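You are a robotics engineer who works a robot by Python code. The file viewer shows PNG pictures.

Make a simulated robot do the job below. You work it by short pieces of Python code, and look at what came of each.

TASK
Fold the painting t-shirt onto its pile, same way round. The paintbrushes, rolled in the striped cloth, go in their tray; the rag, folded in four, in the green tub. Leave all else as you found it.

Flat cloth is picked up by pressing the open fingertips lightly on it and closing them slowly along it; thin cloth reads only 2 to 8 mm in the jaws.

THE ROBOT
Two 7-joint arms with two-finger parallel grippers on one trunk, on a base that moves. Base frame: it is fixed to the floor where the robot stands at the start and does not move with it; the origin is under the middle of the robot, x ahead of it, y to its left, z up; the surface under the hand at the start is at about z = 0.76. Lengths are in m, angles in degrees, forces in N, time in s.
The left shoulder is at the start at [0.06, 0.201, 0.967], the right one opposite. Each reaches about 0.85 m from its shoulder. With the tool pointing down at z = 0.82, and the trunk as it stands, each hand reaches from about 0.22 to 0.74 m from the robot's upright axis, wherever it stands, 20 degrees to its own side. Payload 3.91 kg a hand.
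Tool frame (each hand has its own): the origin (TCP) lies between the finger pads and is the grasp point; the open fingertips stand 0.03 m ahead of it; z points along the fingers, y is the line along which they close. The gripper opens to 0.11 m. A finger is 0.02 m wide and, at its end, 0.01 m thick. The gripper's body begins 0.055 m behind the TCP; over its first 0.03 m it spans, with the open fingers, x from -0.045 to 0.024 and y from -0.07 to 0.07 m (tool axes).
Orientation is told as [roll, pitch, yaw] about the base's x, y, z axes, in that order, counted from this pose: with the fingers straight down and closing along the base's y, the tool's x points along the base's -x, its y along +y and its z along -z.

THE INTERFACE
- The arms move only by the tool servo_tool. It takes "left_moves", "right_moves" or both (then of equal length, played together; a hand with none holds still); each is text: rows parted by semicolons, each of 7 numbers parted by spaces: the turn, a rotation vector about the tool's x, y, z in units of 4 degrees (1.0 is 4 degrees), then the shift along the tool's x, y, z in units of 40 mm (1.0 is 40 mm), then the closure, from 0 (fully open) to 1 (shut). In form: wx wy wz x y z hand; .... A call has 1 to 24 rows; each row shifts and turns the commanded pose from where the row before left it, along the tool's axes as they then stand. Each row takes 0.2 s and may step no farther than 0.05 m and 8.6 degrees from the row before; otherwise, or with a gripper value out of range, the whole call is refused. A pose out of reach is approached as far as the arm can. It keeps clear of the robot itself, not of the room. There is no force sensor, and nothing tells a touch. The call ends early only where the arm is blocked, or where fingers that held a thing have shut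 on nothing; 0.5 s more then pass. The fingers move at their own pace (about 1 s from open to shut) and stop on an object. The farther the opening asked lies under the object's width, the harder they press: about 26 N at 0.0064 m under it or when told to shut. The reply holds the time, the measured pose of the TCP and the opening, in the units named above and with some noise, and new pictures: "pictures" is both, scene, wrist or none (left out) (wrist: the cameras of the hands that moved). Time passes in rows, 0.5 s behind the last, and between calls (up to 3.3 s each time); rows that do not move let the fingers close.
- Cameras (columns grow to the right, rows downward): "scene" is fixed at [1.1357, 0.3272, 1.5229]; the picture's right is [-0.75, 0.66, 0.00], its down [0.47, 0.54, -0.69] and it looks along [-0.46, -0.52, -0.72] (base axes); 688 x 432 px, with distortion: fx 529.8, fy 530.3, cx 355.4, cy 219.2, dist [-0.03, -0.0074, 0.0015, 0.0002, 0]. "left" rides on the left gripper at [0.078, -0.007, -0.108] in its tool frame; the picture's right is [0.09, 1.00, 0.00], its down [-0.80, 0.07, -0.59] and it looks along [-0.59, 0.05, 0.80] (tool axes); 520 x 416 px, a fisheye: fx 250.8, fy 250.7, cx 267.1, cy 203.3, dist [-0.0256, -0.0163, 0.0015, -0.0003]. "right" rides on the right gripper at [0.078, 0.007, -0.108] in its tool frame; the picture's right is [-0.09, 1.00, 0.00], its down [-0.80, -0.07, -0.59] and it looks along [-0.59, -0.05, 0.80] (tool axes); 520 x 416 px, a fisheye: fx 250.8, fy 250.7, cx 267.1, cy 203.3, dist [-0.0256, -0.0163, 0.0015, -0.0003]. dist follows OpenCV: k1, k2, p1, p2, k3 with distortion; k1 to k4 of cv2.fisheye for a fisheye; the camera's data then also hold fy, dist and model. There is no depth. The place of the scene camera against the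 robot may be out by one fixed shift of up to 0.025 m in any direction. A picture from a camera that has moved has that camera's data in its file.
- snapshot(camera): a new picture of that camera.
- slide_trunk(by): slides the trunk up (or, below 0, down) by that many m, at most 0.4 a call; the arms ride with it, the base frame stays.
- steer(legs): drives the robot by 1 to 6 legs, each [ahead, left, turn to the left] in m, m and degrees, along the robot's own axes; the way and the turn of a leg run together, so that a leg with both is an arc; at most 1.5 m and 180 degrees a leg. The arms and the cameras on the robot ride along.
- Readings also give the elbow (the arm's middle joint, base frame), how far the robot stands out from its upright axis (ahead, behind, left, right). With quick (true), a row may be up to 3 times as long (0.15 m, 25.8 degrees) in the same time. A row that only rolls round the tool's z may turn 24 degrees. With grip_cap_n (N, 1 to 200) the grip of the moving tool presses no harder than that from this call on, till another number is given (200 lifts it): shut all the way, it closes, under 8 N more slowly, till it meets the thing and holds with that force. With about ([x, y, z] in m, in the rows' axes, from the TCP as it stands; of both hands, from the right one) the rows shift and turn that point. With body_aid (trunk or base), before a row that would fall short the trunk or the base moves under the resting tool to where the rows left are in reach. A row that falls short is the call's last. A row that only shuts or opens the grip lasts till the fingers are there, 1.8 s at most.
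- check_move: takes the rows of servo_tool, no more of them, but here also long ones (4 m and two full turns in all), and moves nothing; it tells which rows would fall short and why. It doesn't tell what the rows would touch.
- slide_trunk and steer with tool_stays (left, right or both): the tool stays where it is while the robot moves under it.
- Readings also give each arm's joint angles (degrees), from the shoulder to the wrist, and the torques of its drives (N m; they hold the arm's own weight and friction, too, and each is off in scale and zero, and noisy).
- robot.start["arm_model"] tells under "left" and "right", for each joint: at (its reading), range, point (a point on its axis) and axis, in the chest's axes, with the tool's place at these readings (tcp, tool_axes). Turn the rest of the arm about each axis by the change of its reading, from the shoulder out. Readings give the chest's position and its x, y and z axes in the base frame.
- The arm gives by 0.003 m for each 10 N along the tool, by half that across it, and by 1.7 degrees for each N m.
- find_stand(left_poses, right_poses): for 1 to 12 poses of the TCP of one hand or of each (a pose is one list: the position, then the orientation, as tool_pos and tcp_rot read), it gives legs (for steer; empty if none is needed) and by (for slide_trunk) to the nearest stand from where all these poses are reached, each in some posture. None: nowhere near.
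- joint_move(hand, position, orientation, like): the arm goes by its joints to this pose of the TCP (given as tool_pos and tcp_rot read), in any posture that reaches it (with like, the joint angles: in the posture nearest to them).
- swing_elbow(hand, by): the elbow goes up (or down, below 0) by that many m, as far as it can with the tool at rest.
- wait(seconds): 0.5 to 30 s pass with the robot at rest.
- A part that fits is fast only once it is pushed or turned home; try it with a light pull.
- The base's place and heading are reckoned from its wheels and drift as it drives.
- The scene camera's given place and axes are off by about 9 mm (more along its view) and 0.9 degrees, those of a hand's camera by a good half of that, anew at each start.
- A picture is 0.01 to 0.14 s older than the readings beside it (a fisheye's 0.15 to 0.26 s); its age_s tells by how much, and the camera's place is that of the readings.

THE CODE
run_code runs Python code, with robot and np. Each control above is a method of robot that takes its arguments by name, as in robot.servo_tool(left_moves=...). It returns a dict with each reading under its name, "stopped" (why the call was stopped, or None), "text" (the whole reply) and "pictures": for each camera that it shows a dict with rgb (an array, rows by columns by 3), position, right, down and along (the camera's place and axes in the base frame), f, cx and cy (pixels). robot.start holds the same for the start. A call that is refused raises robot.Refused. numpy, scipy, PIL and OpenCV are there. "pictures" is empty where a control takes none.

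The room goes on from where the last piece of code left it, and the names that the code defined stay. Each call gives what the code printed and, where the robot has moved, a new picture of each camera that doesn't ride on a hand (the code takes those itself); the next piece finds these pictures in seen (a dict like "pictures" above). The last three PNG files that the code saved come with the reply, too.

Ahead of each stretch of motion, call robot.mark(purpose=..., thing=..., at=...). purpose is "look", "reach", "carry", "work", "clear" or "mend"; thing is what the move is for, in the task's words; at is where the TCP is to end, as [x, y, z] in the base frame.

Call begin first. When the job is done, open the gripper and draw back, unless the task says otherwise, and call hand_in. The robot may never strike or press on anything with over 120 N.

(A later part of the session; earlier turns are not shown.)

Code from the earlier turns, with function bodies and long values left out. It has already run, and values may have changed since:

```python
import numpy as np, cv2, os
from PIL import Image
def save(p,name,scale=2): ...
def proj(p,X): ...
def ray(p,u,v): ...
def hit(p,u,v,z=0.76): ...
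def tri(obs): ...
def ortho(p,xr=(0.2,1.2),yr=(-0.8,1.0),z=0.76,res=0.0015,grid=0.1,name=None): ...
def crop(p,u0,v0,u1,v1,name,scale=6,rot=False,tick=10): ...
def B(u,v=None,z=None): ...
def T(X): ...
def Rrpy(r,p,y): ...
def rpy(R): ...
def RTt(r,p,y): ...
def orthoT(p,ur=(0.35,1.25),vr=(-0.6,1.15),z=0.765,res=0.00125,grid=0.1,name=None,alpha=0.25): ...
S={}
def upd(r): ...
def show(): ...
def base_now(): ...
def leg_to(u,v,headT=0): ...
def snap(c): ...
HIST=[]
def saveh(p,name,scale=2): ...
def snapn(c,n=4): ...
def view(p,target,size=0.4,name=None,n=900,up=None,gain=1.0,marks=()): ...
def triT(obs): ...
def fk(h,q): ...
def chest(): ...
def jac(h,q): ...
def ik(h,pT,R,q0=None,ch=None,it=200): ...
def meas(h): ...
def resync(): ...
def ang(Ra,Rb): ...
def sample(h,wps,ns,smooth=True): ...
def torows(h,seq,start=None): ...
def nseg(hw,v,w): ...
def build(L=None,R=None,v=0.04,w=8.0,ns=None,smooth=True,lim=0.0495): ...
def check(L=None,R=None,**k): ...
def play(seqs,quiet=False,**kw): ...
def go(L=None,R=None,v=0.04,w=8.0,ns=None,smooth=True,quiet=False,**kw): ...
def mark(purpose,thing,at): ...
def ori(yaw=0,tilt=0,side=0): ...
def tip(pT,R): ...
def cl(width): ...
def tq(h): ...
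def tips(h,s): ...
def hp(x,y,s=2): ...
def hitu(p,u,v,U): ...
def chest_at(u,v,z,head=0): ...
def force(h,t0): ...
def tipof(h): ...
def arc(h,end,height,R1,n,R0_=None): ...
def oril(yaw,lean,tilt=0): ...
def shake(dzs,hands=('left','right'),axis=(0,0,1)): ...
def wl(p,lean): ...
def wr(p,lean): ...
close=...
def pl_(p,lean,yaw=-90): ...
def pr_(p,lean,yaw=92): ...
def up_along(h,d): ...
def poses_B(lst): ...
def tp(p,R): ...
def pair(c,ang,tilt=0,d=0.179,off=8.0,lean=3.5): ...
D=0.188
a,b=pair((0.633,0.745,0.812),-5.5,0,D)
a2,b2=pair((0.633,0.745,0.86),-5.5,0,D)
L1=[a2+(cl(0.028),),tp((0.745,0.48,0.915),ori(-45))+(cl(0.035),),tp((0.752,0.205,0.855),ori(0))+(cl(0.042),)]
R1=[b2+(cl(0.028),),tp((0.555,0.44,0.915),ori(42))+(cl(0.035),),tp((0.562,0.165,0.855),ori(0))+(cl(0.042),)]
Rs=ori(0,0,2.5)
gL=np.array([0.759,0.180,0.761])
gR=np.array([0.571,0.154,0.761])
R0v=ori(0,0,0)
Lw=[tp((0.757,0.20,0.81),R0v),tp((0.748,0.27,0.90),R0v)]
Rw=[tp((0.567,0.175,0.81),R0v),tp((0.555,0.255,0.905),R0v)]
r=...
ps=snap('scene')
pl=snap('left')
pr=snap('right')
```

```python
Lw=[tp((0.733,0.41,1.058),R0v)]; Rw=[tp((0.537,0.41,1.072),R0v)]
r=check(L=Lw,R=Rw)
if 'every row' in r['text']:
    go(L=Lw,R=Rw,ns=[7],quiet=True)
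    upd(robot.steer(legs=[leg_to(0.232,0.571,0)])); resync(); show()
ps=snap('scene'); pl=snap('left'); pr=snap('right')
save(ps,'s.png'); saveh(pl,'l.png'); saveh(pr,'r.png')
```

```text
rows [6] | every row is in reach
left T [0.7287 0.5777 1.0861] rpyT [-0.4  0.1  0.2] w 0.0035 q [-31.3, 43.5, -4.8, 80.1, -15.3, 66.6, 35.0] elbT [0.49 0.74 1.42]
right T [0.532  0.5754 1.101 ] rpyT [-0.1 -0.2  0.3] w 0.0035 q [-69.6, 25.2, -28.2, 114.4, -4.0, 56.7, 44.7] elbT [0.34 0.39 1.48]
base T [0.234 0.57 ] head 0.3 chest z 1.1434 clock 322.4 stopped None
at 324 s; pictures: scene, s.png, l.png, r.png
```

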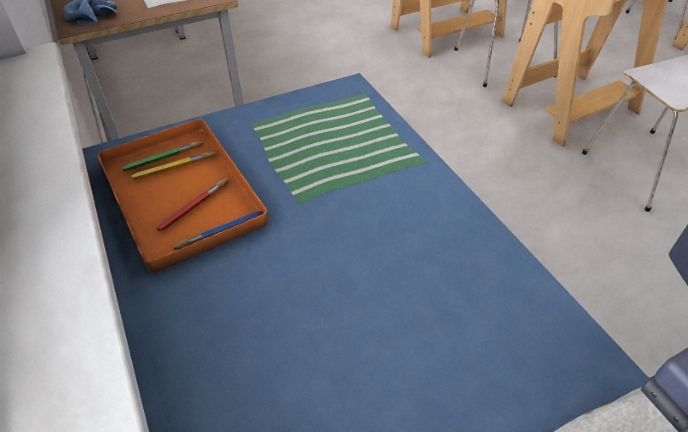

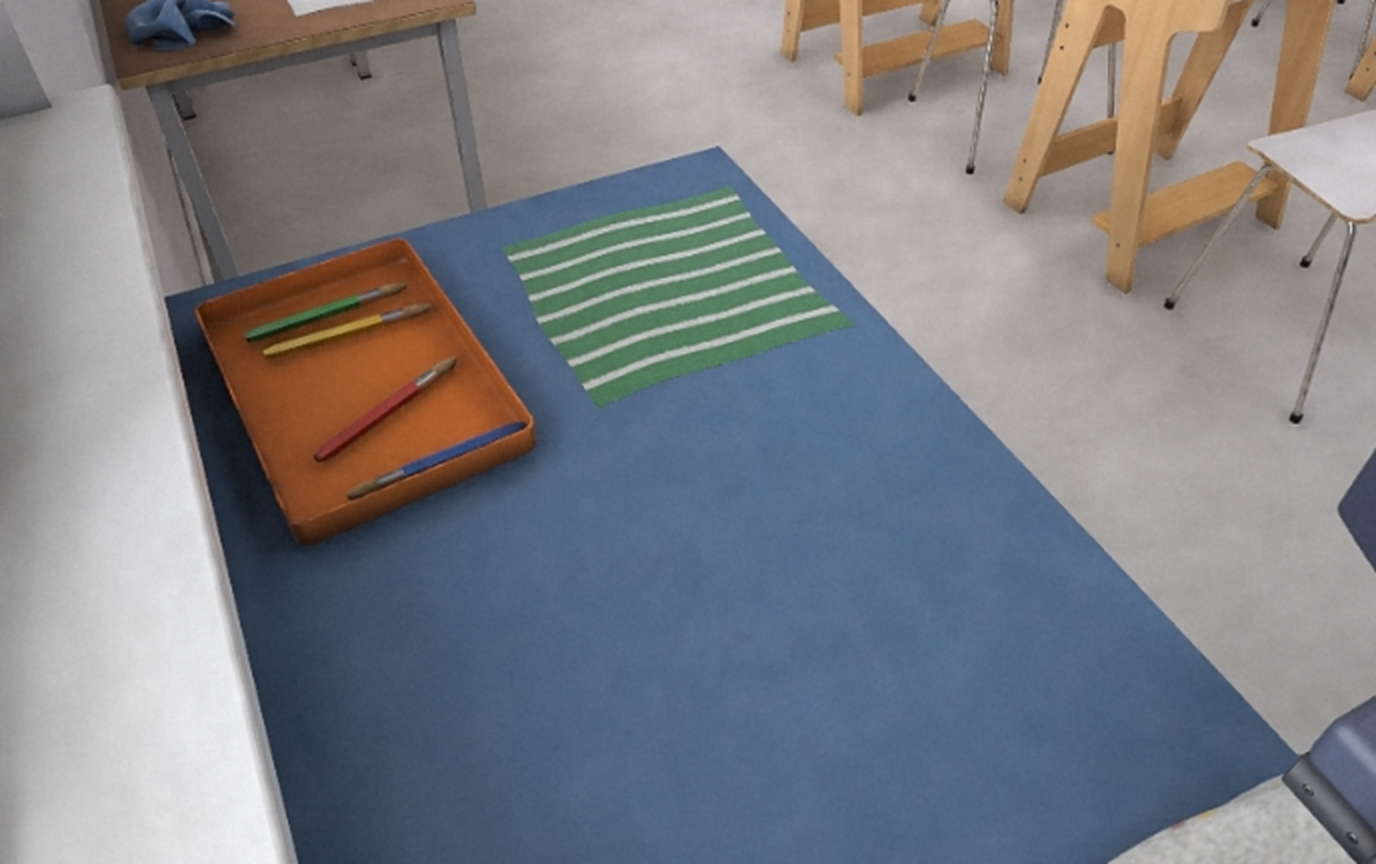

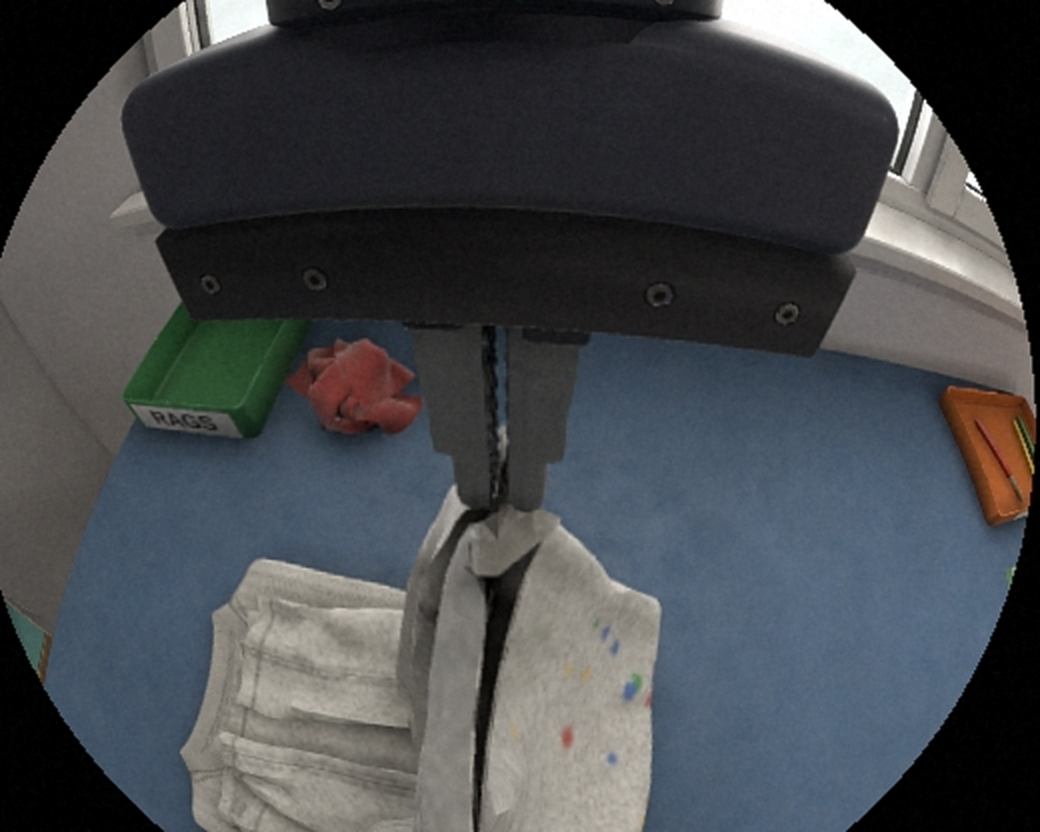

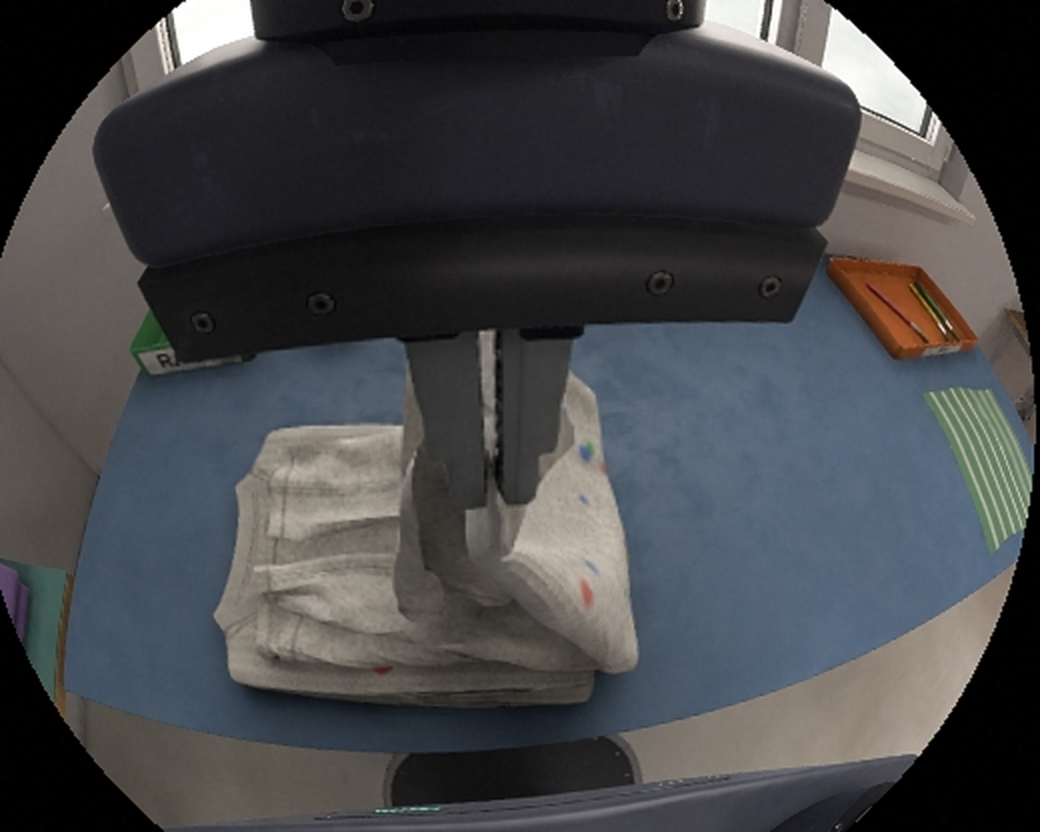

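```python
def ts(p,side): return tp(p,ori(0,0,side))
Lw=[ts((0.731,0.685,1.005),-10),ts((0.733,0.755,0.915),-18),ts((0.734,0.775,0.855),-22)]
Rw=[ts((0.534,0.692,1.015),-10),ts((0.535,0.767,0.922),-18),ts((0.536,0.788,0.858),-22)]
r=check(L=Lw,R=Rw)
if 'every row' in r['text']:
    go(L=Lw,R=Rw,ns=[4,4,3])
    ps=snap('scene'); pl=snapn('left',2); pr=snapn('right',2)
    saveh(pl,'l.png'); saveh(pr,'r.png')
    orthoT(pr,(0.42,0.85),(0.40,0.92),z=0.82,res=0.0006,grid=0.05,name='b.png',alpha=0.2)
```

```text
rows [4, 4, 2] | every row is in reach
rows 11 err mm/deg {'left': (array([ 0.5, -0.8,  0.2]), np.float64(0.2)), 'right': (array([ 0.7, -0.6,  0.2]), np.float64(0.2))}
left T [0.7345 0.7855 0.883 ] rpyT [-22.1  -0.1  -0.2] w 0.0034 q [16.6, 51.0, 4.4, 91.6, -2.4, 37.9, -12.3] elbT [0.55 0.92 1.32]
right T [0.5367 0.7987 0.886 ] rpyT [-22.1  -0.1  -0.1] w 0.0035 q [-71.5, 87.7, -18.7, 59.9, 1.6, 71.8, 63.3] elbT [0.4  0.67 1.27]
base T [0.234 0.57 ] head 0.3 chest z 1.1434 clock 327.9 stopped None
at 328 s; pictures: scene, l.png, r.png, b.png
```

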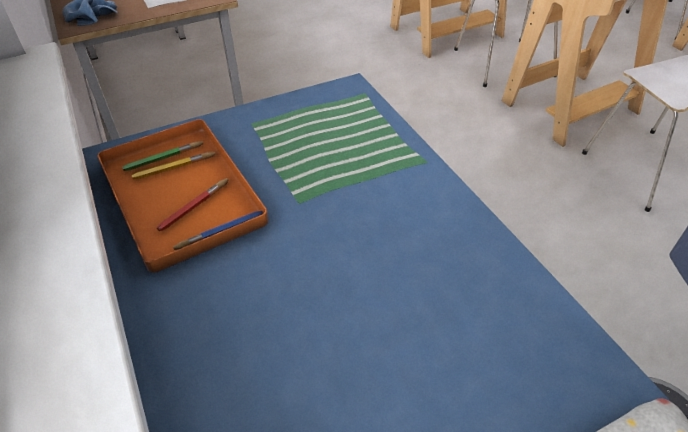

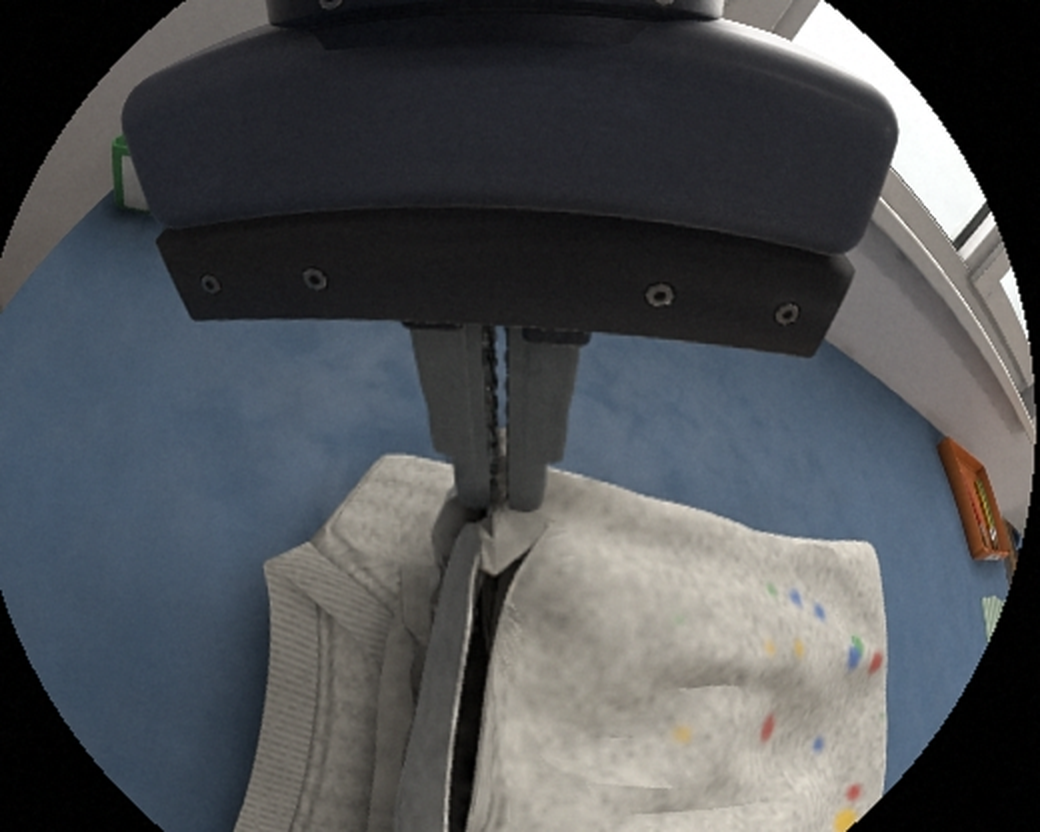

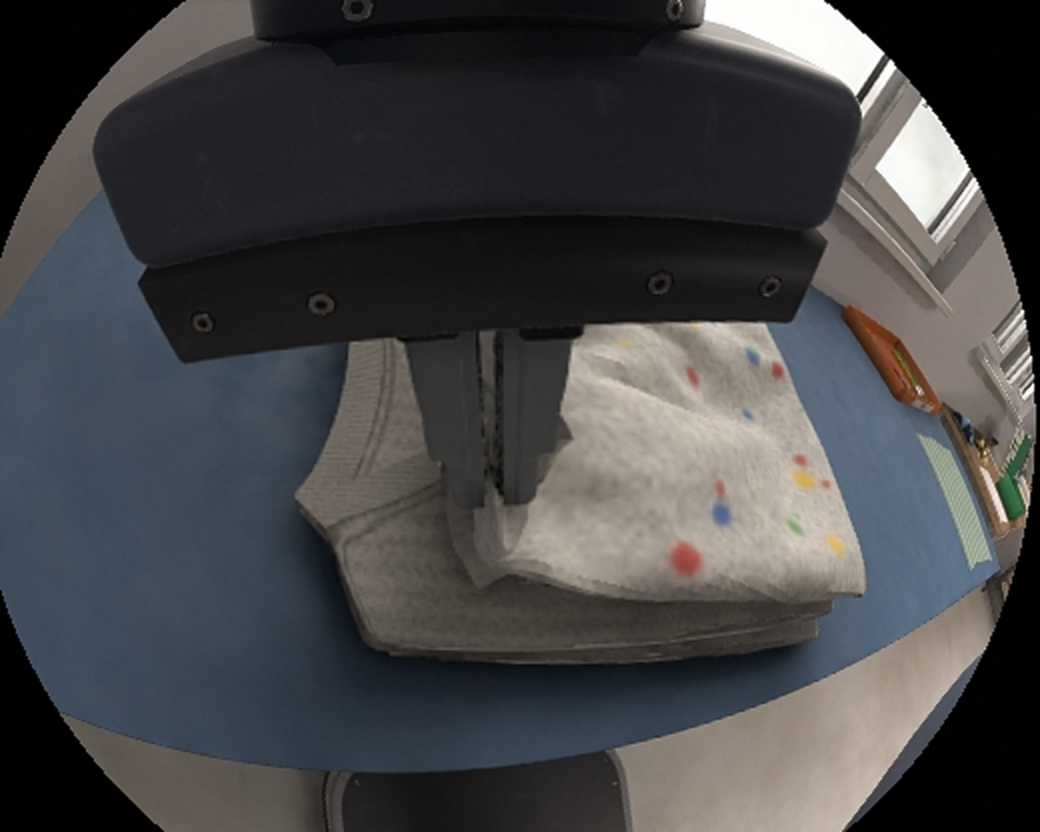

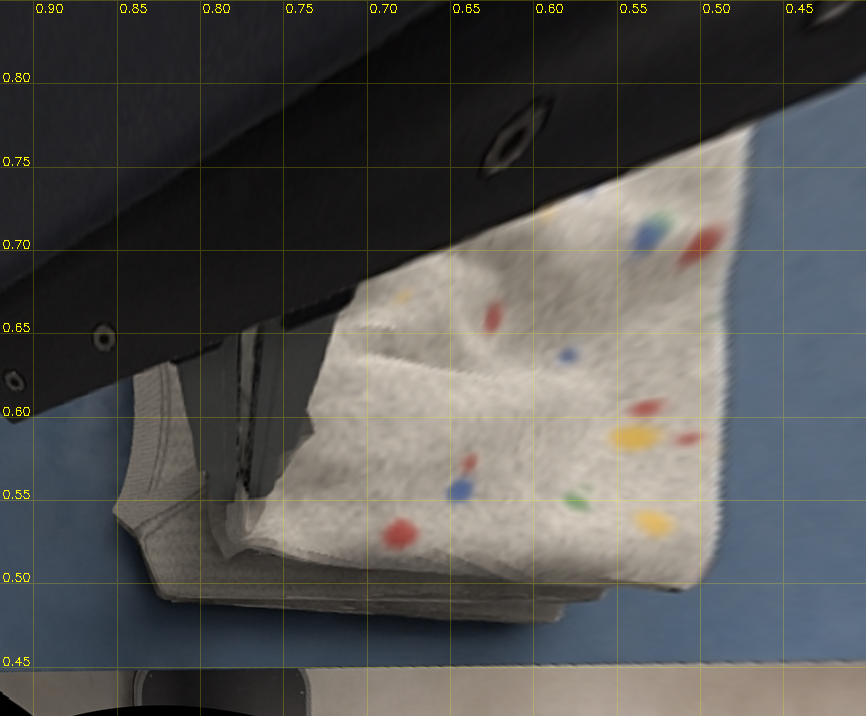

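```python
for nm,a,b in [('red far',(876,661),(777,371)),('blue/green',(854,657),(752,358)),('red mid',(767,727),(693,376)),('blue small',(818,745),(747,415)),('red2',(854,792),(800,460)),('yellow',(845,822),(803,479)),('pale',(682,734),(623,343))]:
    print(nm,triT([(pl,*hp(*a)),(pr,*hp(*b))]))
for z in (0.81,0.82,0.83):
    print(z,np.round(T(hit(pl,*hp(872,545),z)),3),np.round(T(hit(pl,*hp(886,720),z)),3),np.round(T(hit(pr,*hp(864,590),z)),3))
print('pile near corner',np.round(T(hit(pr,*hp(832,605),0.795)),3),np.round(T(hit(pr,*hp(818,635),0.77)),3))
print('pile shoulders',np.round(T(hit(pr,*hp(372,640),0.797)),3),np.round(T(hit(pl,*hp(385,457),0.797)),3), 'collar',np.round(T(hit(pr,*hp(297,497),0.802)),3),np.round(T(hit(pl,*hp(266,565),0.802)),3))
orthoT(ps,(0.42,0.7),(0.35,0.6),z=0.82,res=0.0004,grid=0.05,name='o.png',alpha=0.2);
```

```text
red far (array([0.6842, 0.523 , 0.8338]), array([0.0028, 0.0028]))
blue/green (array([0.6885, 0.5535, 0.8338]), array([0.0028, 0.0028]))
red mid (array([0.6577, 0.6248, 0.823 ]), array([0.0017, 0.0017]))
blue small (array([0.6407, 0.5718, 0.8177]), array([0.0024, 0.0024]))
red2 (array([0.6014, 0.5389, 0.8258]), array([0.0024, 0.0024]))
yellow (array([0.5836, 0.5491, 0.8273]), array([0.0022, 0.0022]))
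pale (array([0.6592, 0.6874, 0.8313]), array([0.0017, 0.0017]))
0.81 [0.786 0.444 0.81 ] [0.64  0.455 0.81 ] [0.501 0.484 0.81 ]
0.82 [0.778 0.465 0.82 ] [0.641 0.476 0.82 ] [0.499 0.505 0.82 ]
0.83 [0.771 0.487 0.83 ] [0.642 0.497 0.83 ] [0.496 0.526 0.83 ]
pile near corner [0.499 0.515 0.795] [0.483 0.505 0.77 ]
pile shoulders [0.499 0.82  0.797] [0.767 0.81  0.797] collar [0.552 0.852 0.802] [0.705 0.845 0.802]
at 328 s; pictures: o.png
```

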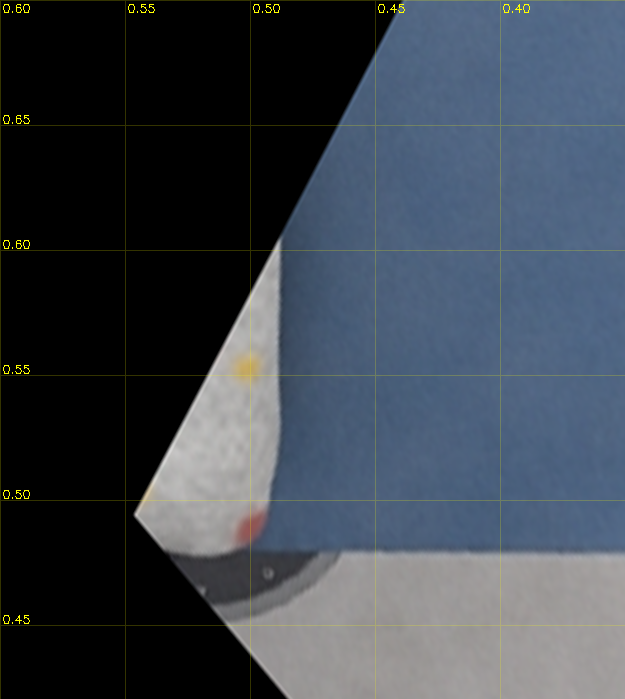

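```python
Lw=[ts((0.736,0.799,0.823),-24)]; Rw=[ts((0.535,0.807,0.823),-24)]
r=check(L=Lw,R=Rw)
if 'every row' in r['text']:
    go(L=Lw+[(None,None,cl(0.03))],R=Rw+[(None,None,cl(0.03))],ns=[4,1],quiet=True)
    mark('clear','painting t-shirt',(0.736,0.83,0.93))
    Lw=[up_along('left',0.05),ts((0.75,0.80,0.97),-8)]; Rw=[up_along('right',0.05),ts((0.55,0.76,0.97),-8)]
    go(L=Lw,R=Rw,ns=[3,4])
    pl=snapn('left',2); pr=snapn('right',2)
    saveh(pl,'l.png'); saveh(pr,'r.png')
    orthoT(pr,(0.42,0.85),(0.40,0.92),z=0.82,res=0.0006,grid=0.05,name='b.png',alpha=0.2)
```

```text
rows [2] | every row is in reach
rows 7 err mm/deg {'left': (array([ 0.4, -1.6,  0.2]), np.float64(0.1)), 'right': (array([-0. , -0.5,  0.2]), np.float64(0.2))}
left T [0.7504 0.8026 0.9999] rpyT [-8.1  0.   0. ] w 0.0304 q [1.4, 38.1, -4.0, 89.3, -12.1, 52.2, 2.8] elbT [0.5  0.87 1.39]
right T [0.55   0.7636 0.9999] rpyT [-8.   0.2  0. ] w 0.0298 q [-70.5, 63.7, -19.3, 80.6, 3.3, 61.7, 55.8] elbT [0.39 0.59 1.38]
base T [0.234 0.57 ] head 0.3 chest z 1.1433 clock 332.2 stopped None
at 332 s; pictures: scene, l.png, r.png, b.png
```

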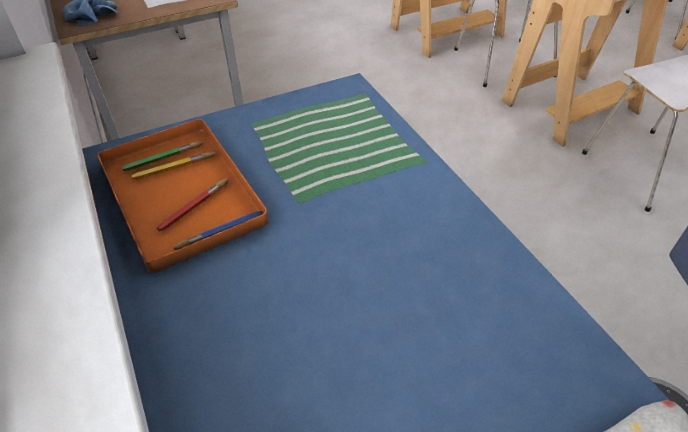

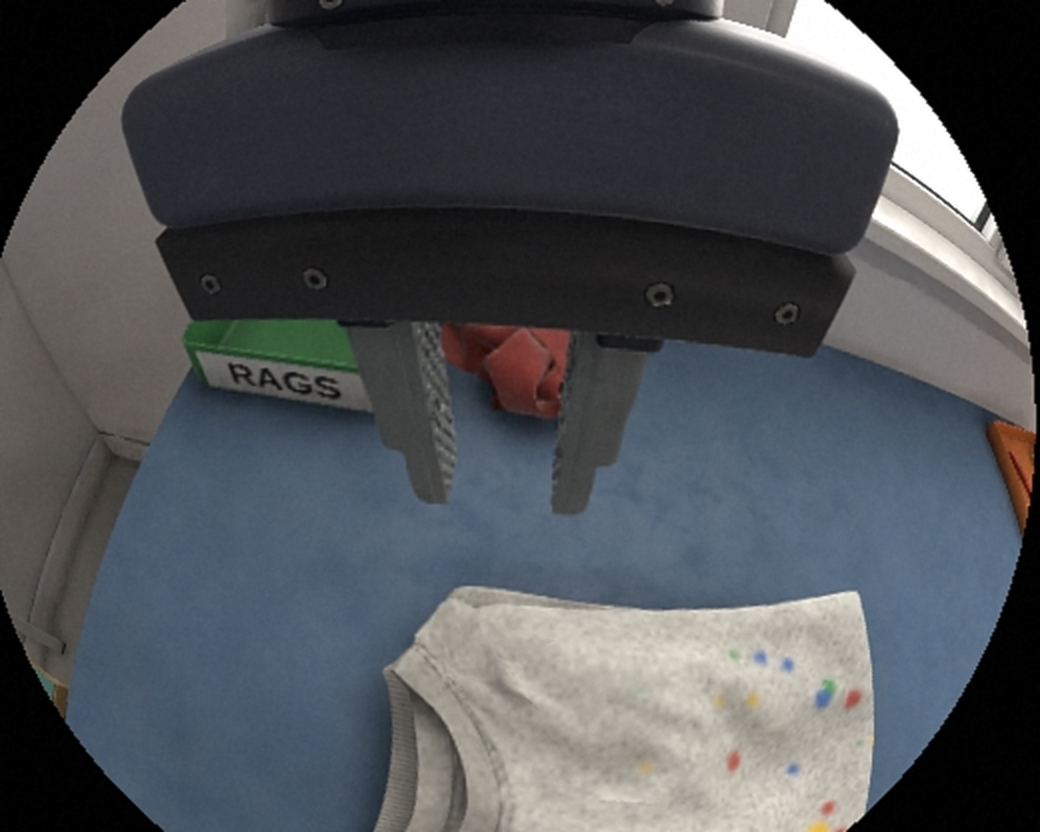

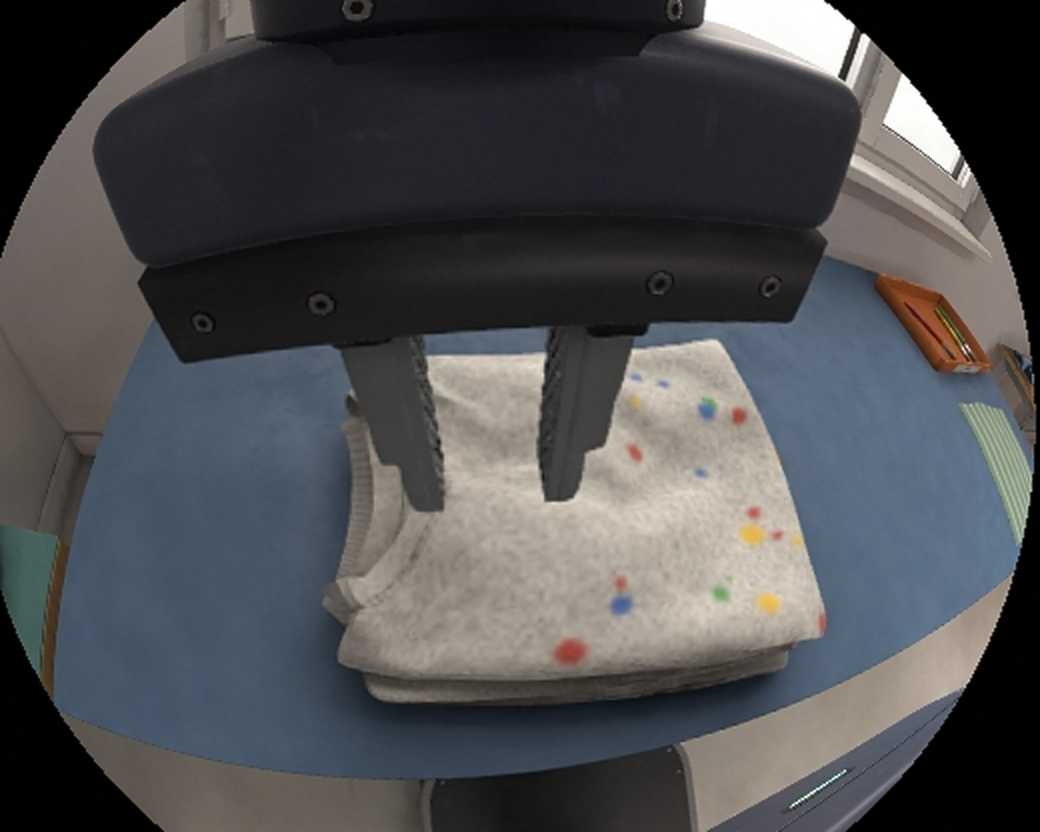

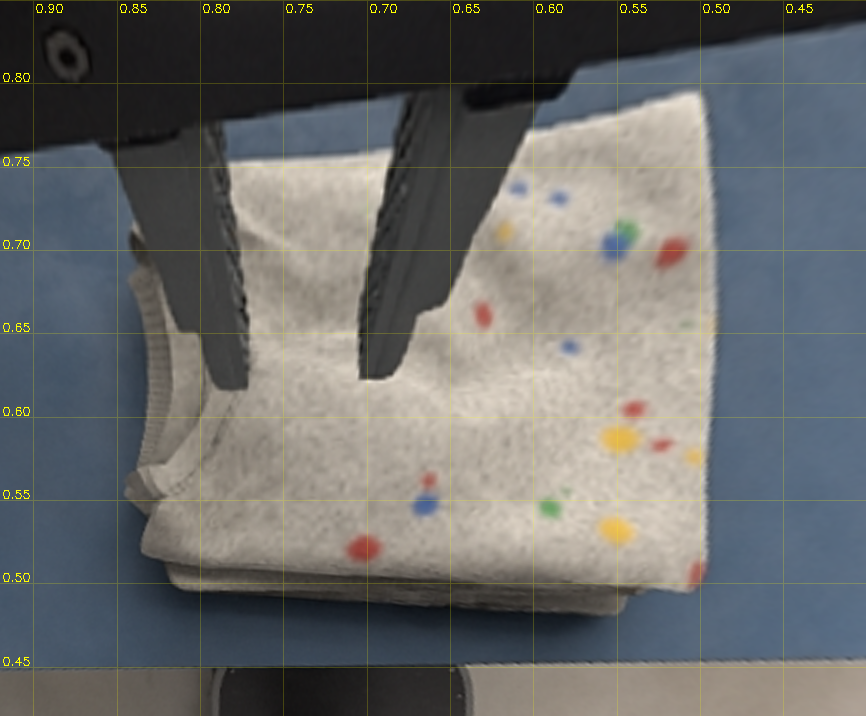

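```python
ps=snapn('scene',6)
orthoT(ps,(0.42,1.15),(-0.56,0.0),z=0.768,res=0.0006,grid=0.05,name='o.png',alpha=0.15)
# best earlier views of the left side table
cands=[(i,c,p) for i,(c,p) in enumerate(HIST) if c!='scene']
tgt=B(-0.35,1.55,0.78); out=[]
for i,c,p in cands:
    d=tgt-p['position']; L=np.linalg.norm(d); a=np.degrees(np.arccos(d@np.array(p['along'])/L)); uv=proj(p,tgt)
    if a<62 and 0<uv[0]<520 and 0<uv[1]<416: out.append((round(L,2),i,c,round(a),np.round(uv)))
print(sorted(out,key=lambda x:x[0])[:12]); print(len(HIST))
```

```text
[(np.float64(1.36), 161, 'right', 37, array([409., 280.])), (np.float64(1.57), 154, 'right', 57, array([462., 342.])), (np.float64(1.57), 158, 'right', 53, array([442., 343.])), (np.float64(1.69), 34, 'right', 42, array([345.,  39.])), (np.float64(1.7), 33, 'right', 43, array([346.,  38.])), (np.float64(1.71), 32, 'right', 43, array([347.,  38.])), (np.float64(1.72), 31, 'right', 46, array([380.,  40.])), (np.float64(1.75), 30, 'right', 51, array([414.,  44.])), (np.float64(1.77), 29, 'right', 53, array([426.,  45.])), (np.float64(1.81), 143, 'right', 55, array([405., 392.])), (np.float64(1.82), 145, 'right', 55, array([406., 389.])), (np.float64(1.83), 6, 'right', 56, array([489., 283.]))]
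183
at 332 s; pictures: o.png
```

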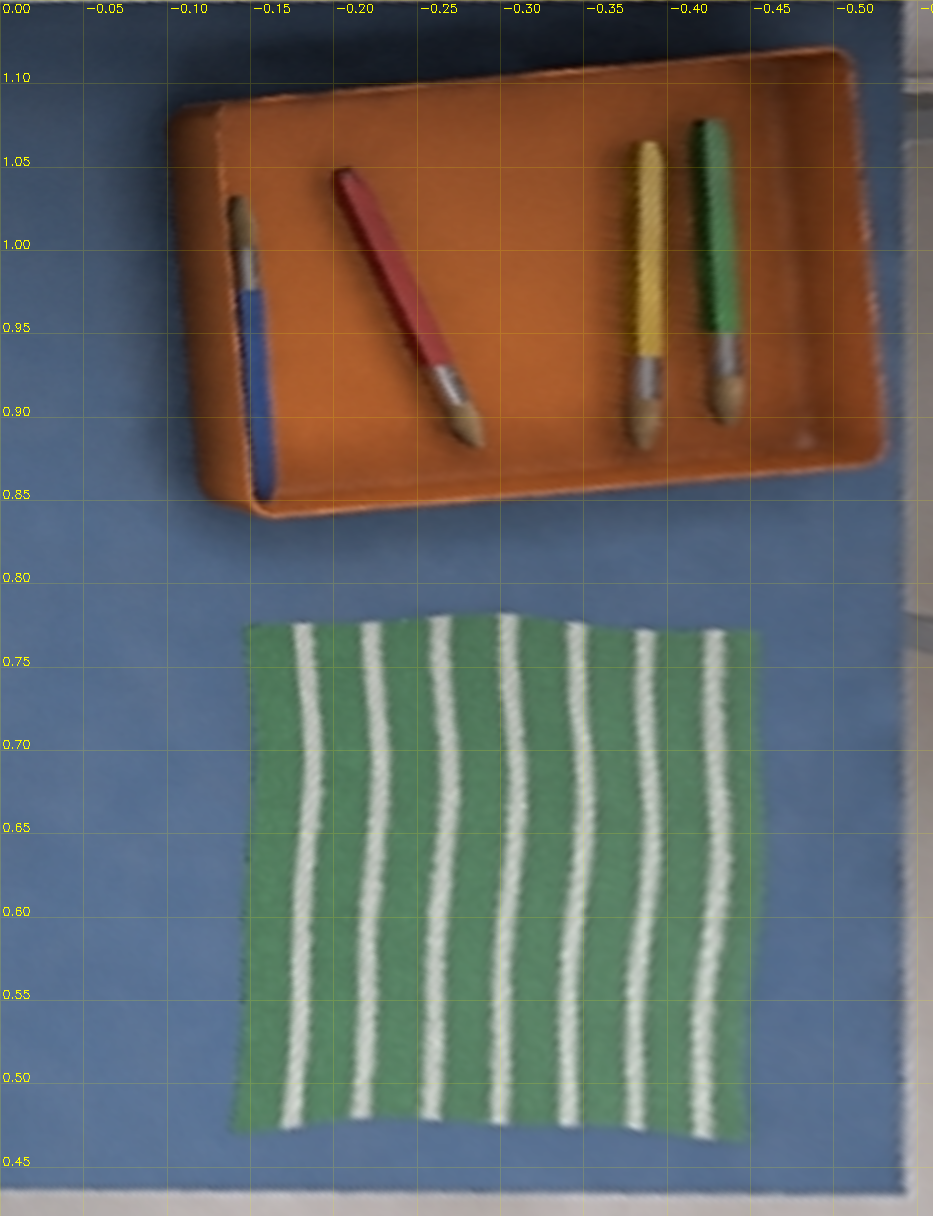

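```python
p=HIST[161][1]
d=ray(p,*hp(112,270)) if 'ray' in globals() else None
print(d)
im=np.ascontiguousarray(p['rgb'][::-1,::-1])[105:200,30:130]
Image.fromarray(im).resize((1000,950),Image.LANCZOS).save('a.png')
for k,i in enumerate((34,6)):
    view(HIST[i][1],(-0.35,1.55,0.78),1.6,'bc'[k]+'.png',up=(0,0,1))
```

```text
[-0.60168445  0.78589129 -0.1426559 ]
at 332 s; pictures: a.png, b.png, c.png
```

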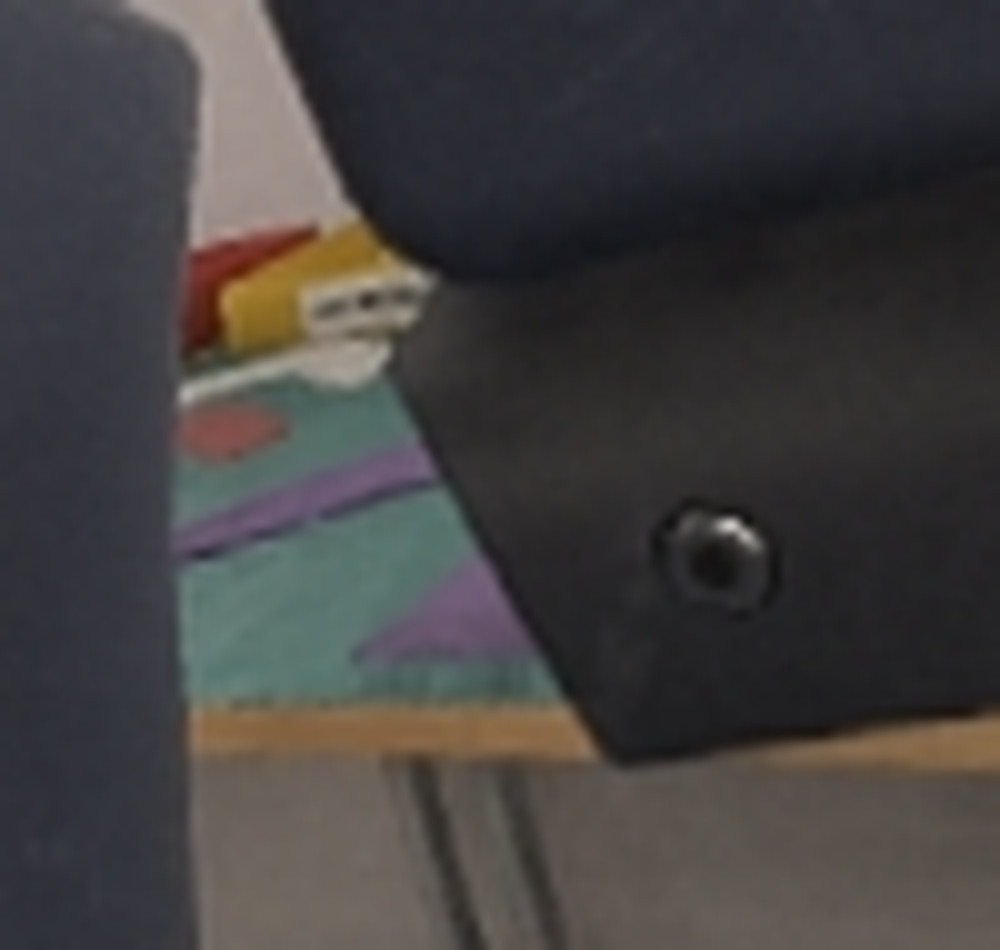

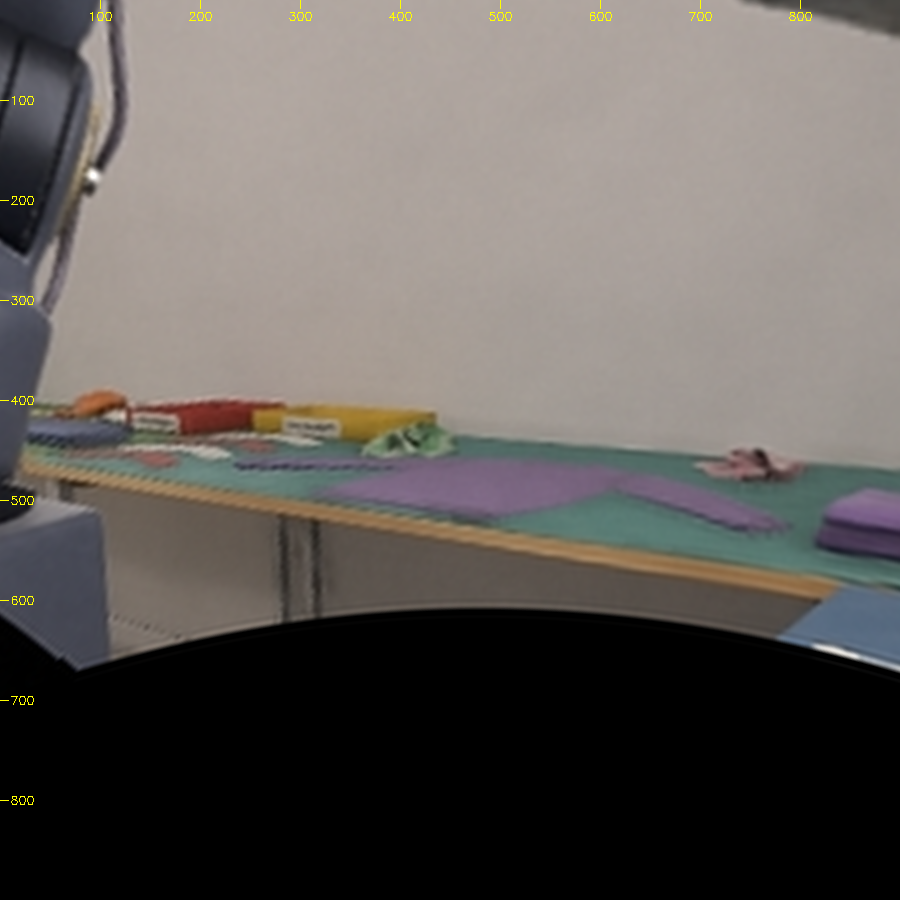

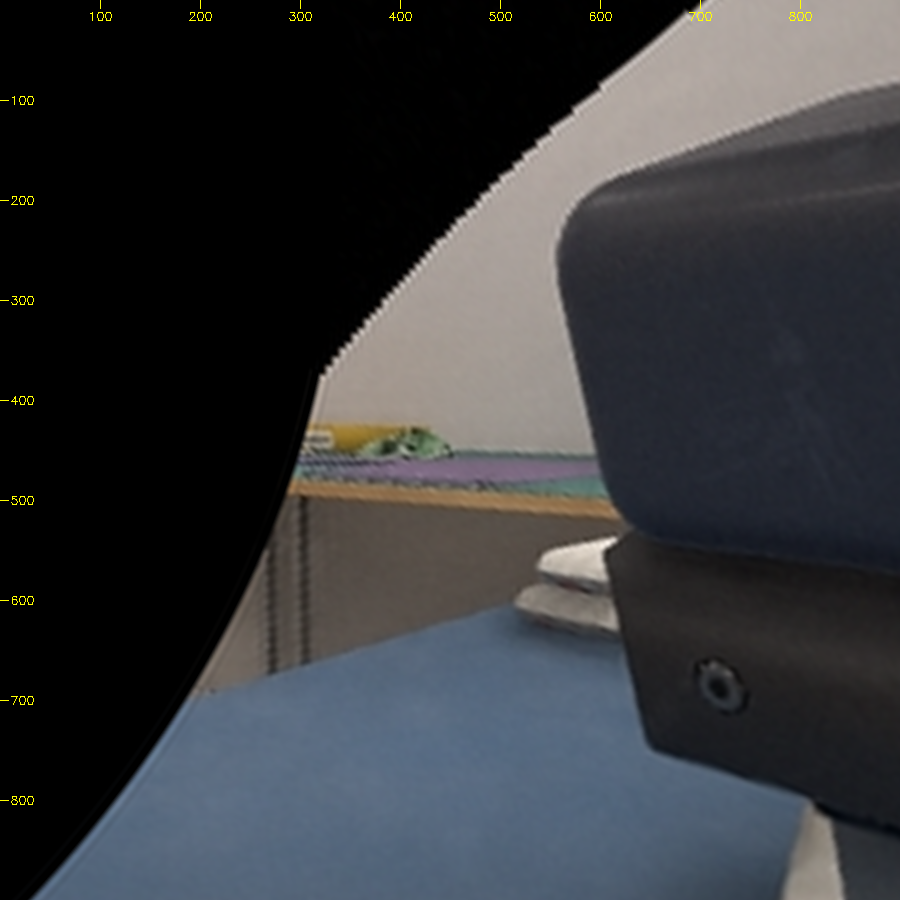

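```python
print(S['text'])
for i in (0,1,2,3,4,5,6,7):
    c,p=HIST[i]; print(i,c,np.round(T(p['position']),2),np.round(T(p['along']),2))
tg=B(0.5,-0.48,0.3); out=[]
for i,(c,p) in enumerate(HIST):
    if c=='scene': continue
    pos=T(p['position']); d=tg-p['position']; L=np.linalg.norm(d); a=np.degrees(np.arccos(d@np.array(p['along'])/L)); uv=proj(p,tg)
    s=(pos[2]-0.74)/(pos[2]-0.3); ucross=pos[0]+s*(0.5-pos[0])
    if a<64 and 0<uv[0]<520 and 0<uv[1]<416 and ucross<0.45: out.append((i,c,round(a),np.round(uv),round(ucross,2)))
print(out)
```

```text
Traceback (most recent call last):
  File "code117", line 1, in <module>
    print(S['text'])
          ~^^^^^^^^
KeyError: 'text'
at 332 s; pictures: none, as the robot has not moved
```

```python
for k,v_ in S.items():
    if k!='pictures': print(k,':',v_)
tg=B(0.5,-0.48,0.3); out=[]
for i,(c,p) in enumerate(HIST):
    if c=='scene': continue
    pos=T(p['position']); d=tg-p['position']; L=np.linalg.norm(d); a=np.degrees(np.arccos(d@np.array(p['along'])/L)); uv=proj(p,tg)
    s=(pos[2]-0.74)/(pos[2]-0.3); ucross=pos[0]+s*(0.5-pos[0])
    if a<64 and 0<uv[0]<520 and 0<uv[1]<416 and ucross<0.45: out.append((i,c,round(a),np.round(uv).tolist(),round(float(ucross),2)))
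print(out)
```

```text
stopped : None
clock : 332.2
left_tool_pos : [0.9244, 0.594, 0.9999]
left_tcp_rot : [-8.1, 0.0, -14.2]
left_width : 0.0304
left_joint angles : [1.4, 38.1, -4.0, 89.3, -12.1, 52.2, 2.8]
left_joint torques : [-5.27, -13.46, 1.54, -5.38, 0.01, -0.04, -0.02]
left_elbow : [0.699, 0.719, 1.391]
right_tool_pos : [0.7205, 0.6054, 0.9999]
right_tcp_rot : [-8.0, 0.2, -14.2]
right_width : 0.0298
right_joint angles : [-70.5, 63.7, -19.3, 80.6, 3.3, 61.7, 55.8]
right_joint torques : [-2.68, -10.51, -0.97, -6.36, -0.09, 0.21, 0.09]
right_elbow : [0.526, 0.471, 1.382]
trunk travel left (down, up) : [-0.588, 0.002]
robot x, y, heading : [0.3668, 0.4949, -13.9]
stands out : [0.56, 0.29, 0.36, 0.29]
chest position : [0.3686, 0.4968, 1.1433]
chest axes : [[0.9699, -0.2435, -0.0018], [0.2435, 0.9699, -0.0013], [0.0021, 0.0008, 1.0]]
arm_model : {'left': {'at': [-33.05, 24.92, -5.31, 85.85, -15.68, 79.5, 32.27], 'range': [[-129.0, 129.0], [-84.0, 118.0], [-147.0, 147.0], [2.0, 152.0], [-164.0, 164.0], [-115.0, 115.0], [-172.0, 172.0]], 'point': [[0.0589, 0.1467, -0.151], [0.0587, 0.202, 0.0002], [0.0944, 0.2117, 0.0946], [0.1776, 0.2343, 0.3149], [0.2606, 0.1818, 0.2967], [0.4369, 0.0703, 0.258], [0.4369, 0.0704, 0.188]], 'axis': [[-0.0013, 0.3434, 0.9392], [0.5458, 0.7872, -0.2871], [-0.3519, -0.0956, -0.9312], [0.4731, 0.8402, -0.2651], [-0.831, 0.5255, 0.1823], [0.5346, 0.8451, 0.0007], [-0.0003, -0.0006, 1.0]], 'slides': [False, False, False, False, False, False, False], 'tcp': [0.437, 0.0705, 0.053], 'tool_axes': [[-1.0, 0.0008, -0.0003], [0.0008, 1.0, 0.0006], [0.0003, 0.0006, -1.0]]}, 'right': {'at': [3.6, -2.29, -3.28, 106.98, -20.87, 73.84, -1.28], 'range': [[-129.0, 129.0], [-84.0, 118.0], [-147.0, 147.0], [2.0, 152.0], [-164.0, 164.0], [-115.0, 115.0], [-172.0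, 172.0]], 'point': [[0.0589, -0.1458, -0.1508], [0.0587, -0.2009, 0.0004], [0.0545, -0.2353, 0.0957], [0.0448, -0.3157, 0.318], [0.1407, -0.3178, 0.2904], [0.3446, -0.3224, 0.2317], [0.3447, -0.3224, 0.1617]], 'axis': [[0.0013, 0.3424, -0.9396], [0.0623, 0.9377, 0.3418], [-0.0411, -0.3397, 0.9396], [0.1193, 0.932, 0.3422], [0.9608, -0.0214, -0.2765], [0.0222, 0.9998, -0.0002], [0.0019, -0.0003, -1.0]], 'slides': [False, False, False, False, False, False, False], 'tcp': [0.345, -0.3224, 0.0267], 'tool_axes': [[-1.0, -0.0002, -0.0019], [-0.0002, 1.0, -0.0003], [0.0019, -0.0003, -1.0]]}}
right joints allow a turn about the tool's z of : [140.0, -270.0]
left joints allow a turn about the tool's z of : [200.0, -150.0]
stopped in row 5 (left hand) : the held thing left the tool; the commanded pose is now the measured one
stopped in row 2 (right hand) : the held thing left the tool; the commanded pose is now the measured one
[]
at 332 s; pictures: none, as the robot has not moved
```

```python
idx=[i for i,(c,p) in enumerate(HIST) if c=='left' and abs(T(p['position'])[0]-0.507)<0.02 and abs(T(p['position'])[2]-0.997)<0.01]
print(idx,[np.round(T(HIST[i][1]['position']),3) for i in idx])
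p=HIST[idx[-1]][1]; c=T(p['position'])
d1=T(ray(p,*hp(660,441))); d2=T(ray(p,*hp(660,706)))
for h in (0.0,0.1,0.2,0.3,0.35,0.4):
    a=c+d1*(h-c[2])/d1[2]; b=c+d2*(h-c[2])/d2[2]; d3=T(ray(p,*hp(836,630))); e=c+d3*(h-c[2])/d3[2]
    print(h,np.round(a,3),np.round(b,3),'mid',round((a[1]+b[1])/2,3),'half',round((b[1]-a[1])/2,3),'rear',np.round(e,3))
```

```text
[140] [array([0.5  , 0.477, 0.997])]
0.0 [ 0.177 -0.233  0.   ] [0.202 0.406 0.   ] mid 0.087 half 0.319 rear [-0.25   0.271  0.   ]
0.1 [ 0.209 -0.161  0.1  ] [0.232 0.413 0.1  ] mid 0.126 half 0.287 rear [-0.175  0.292  0.1  ]
0.2 [ 0.242 -0.09   0.2  ] [0.262 0.42  0.2  ] mid 0.165 half 0.255 rear [-0.1    0.312  0.2  ]
0.3 [ 0.274 -0.019  0.3  ] [0.292 0.428 0.3  ] mid 0.204 half 0.223 rear [-0.025  0.333  0.3  ]
0.35 [0.29  0.017 0.35 ] [0.306 0.431 0.35 ] mid 0.224 half 0.207 rear [0.013 0.343 0.35 ]
0.4 [0.307 0.052 0.4  ] [0.321 0.435 0.4  ] mid 0.243 half 0.191 rear [0.051 0.354 0.4  ]
at 332 s; pictures: none, as the robot has not moved
```

```python
mark('reach','paintbrushes',(0.93,-0.14,0.9))
upd(robot.steer(legs=[leg_to(0.25,-0.125,0)])); resync(); show()
Rb=ori(-4,25); Ry=ori(0,25)
Lw=[tp((0.915,-0.135,0.87),Rb)+(cl(0.032),)]; Rw=[tp((0.945,-0.38,0.87),Ry)+(cl(0.032),)]
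r=check(L=Lw,R=Rw)
```

```text
left T [0.7673 0.1001 0.9998] rpyT [-8.   0.  -0.2] w 0.0304 q [1.4, 38.1, -4.0, 89.4, -12.1, 52.1, 2.8] elbT [0.52 0.17 1.39]
right T [0.5671 0.062  1.0002] rpyT [-8.   0.2 -0.2] w 0.0298 q [-70.5, 63.7, -19.3, 80.5, 3.3, 61.7, 55.8] elbT [ 0.41 -0.11  1.38]
base T [ 0.247 -0.127] head -0.4 chest z 1.1433 clock 335.9 stopped None
rows [15] | every row is in reach
at 336 s; pictures: scene
```

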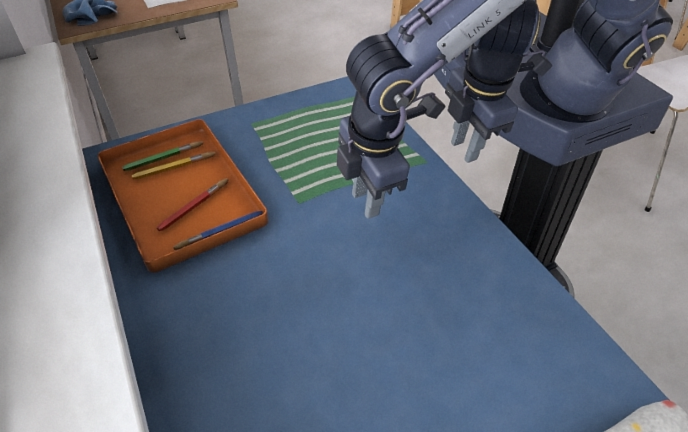

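```python
Lw=[tp((0.83,0.02,0.94),ori(-2,12))+(cl(0.032),),tp((0.915,-0.135,0.87),Rb)+(cl(0.032),)]
Rw=[tp((0.71,-0.22,0.94),ori(0,12))+(cl(0.032),),tp((0.945,-0.38,0.87),Ry)+(cl(0.032),)]
r=check(L=Lw,R=Rw)
if 'every row' in r['text']:
    go(L=Lw,R=Rw,ns=[8,8])
    ps=snap('scene'); pl=snapn('left',3); pr=snapn('right',3)
    orthoT(pl,(0.78,1.14),(-0.42,-0.02),z=0.771,res=0.0004,grid=0.05,name='a.png',alpha=0.15)
    orthoT(pr,(0.78,1.14),(-0.56,-0.16),z=0.771,res=0.0004,grid=0.05,name='b.png',alpha=0.15)
    im=np.concatenate([pl['rgb'][::-1,::-1],pr['rgb'][::-1,::-1]],1); Image.fromarray(im).resize((1664,666),Image.LANCZOS).save('lr.png')
```

```text
rows [8, 8] | every row is in reach
rows 16 err mm/deg {'left': (array([ 1.2,  1.1, -0.9]), np.float64(0.1)), 'right': (array([ 0.2,  0.1, -1.3]), np.float64(0.3))}
left T [ 0.9035 -0.133   0.8963] rpyT [ -0.  -24.9  -4.1] w 0.0304 q [-26.9, 72.7, -16.6, 66.1, -22.1, 26.7, 34.3] elbT [ 0.6  -0.03  1.29]
right T [ 0.9325 -0.3799  0.8959] rpyT [  0.2 -24.8  -0.3] w 0.0326 q [-0.3, 62.6, -13.6, 67.9, -11.4, 23.7, 1.8] elbT [ 0.61 -0.38  1.29]
base T [ 0.247 -0.127] head -0.4 chest z 1.1433 clock 340.2 stopped None
at 340 s; pictures: scene, a.png, b.png, lr.png
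```

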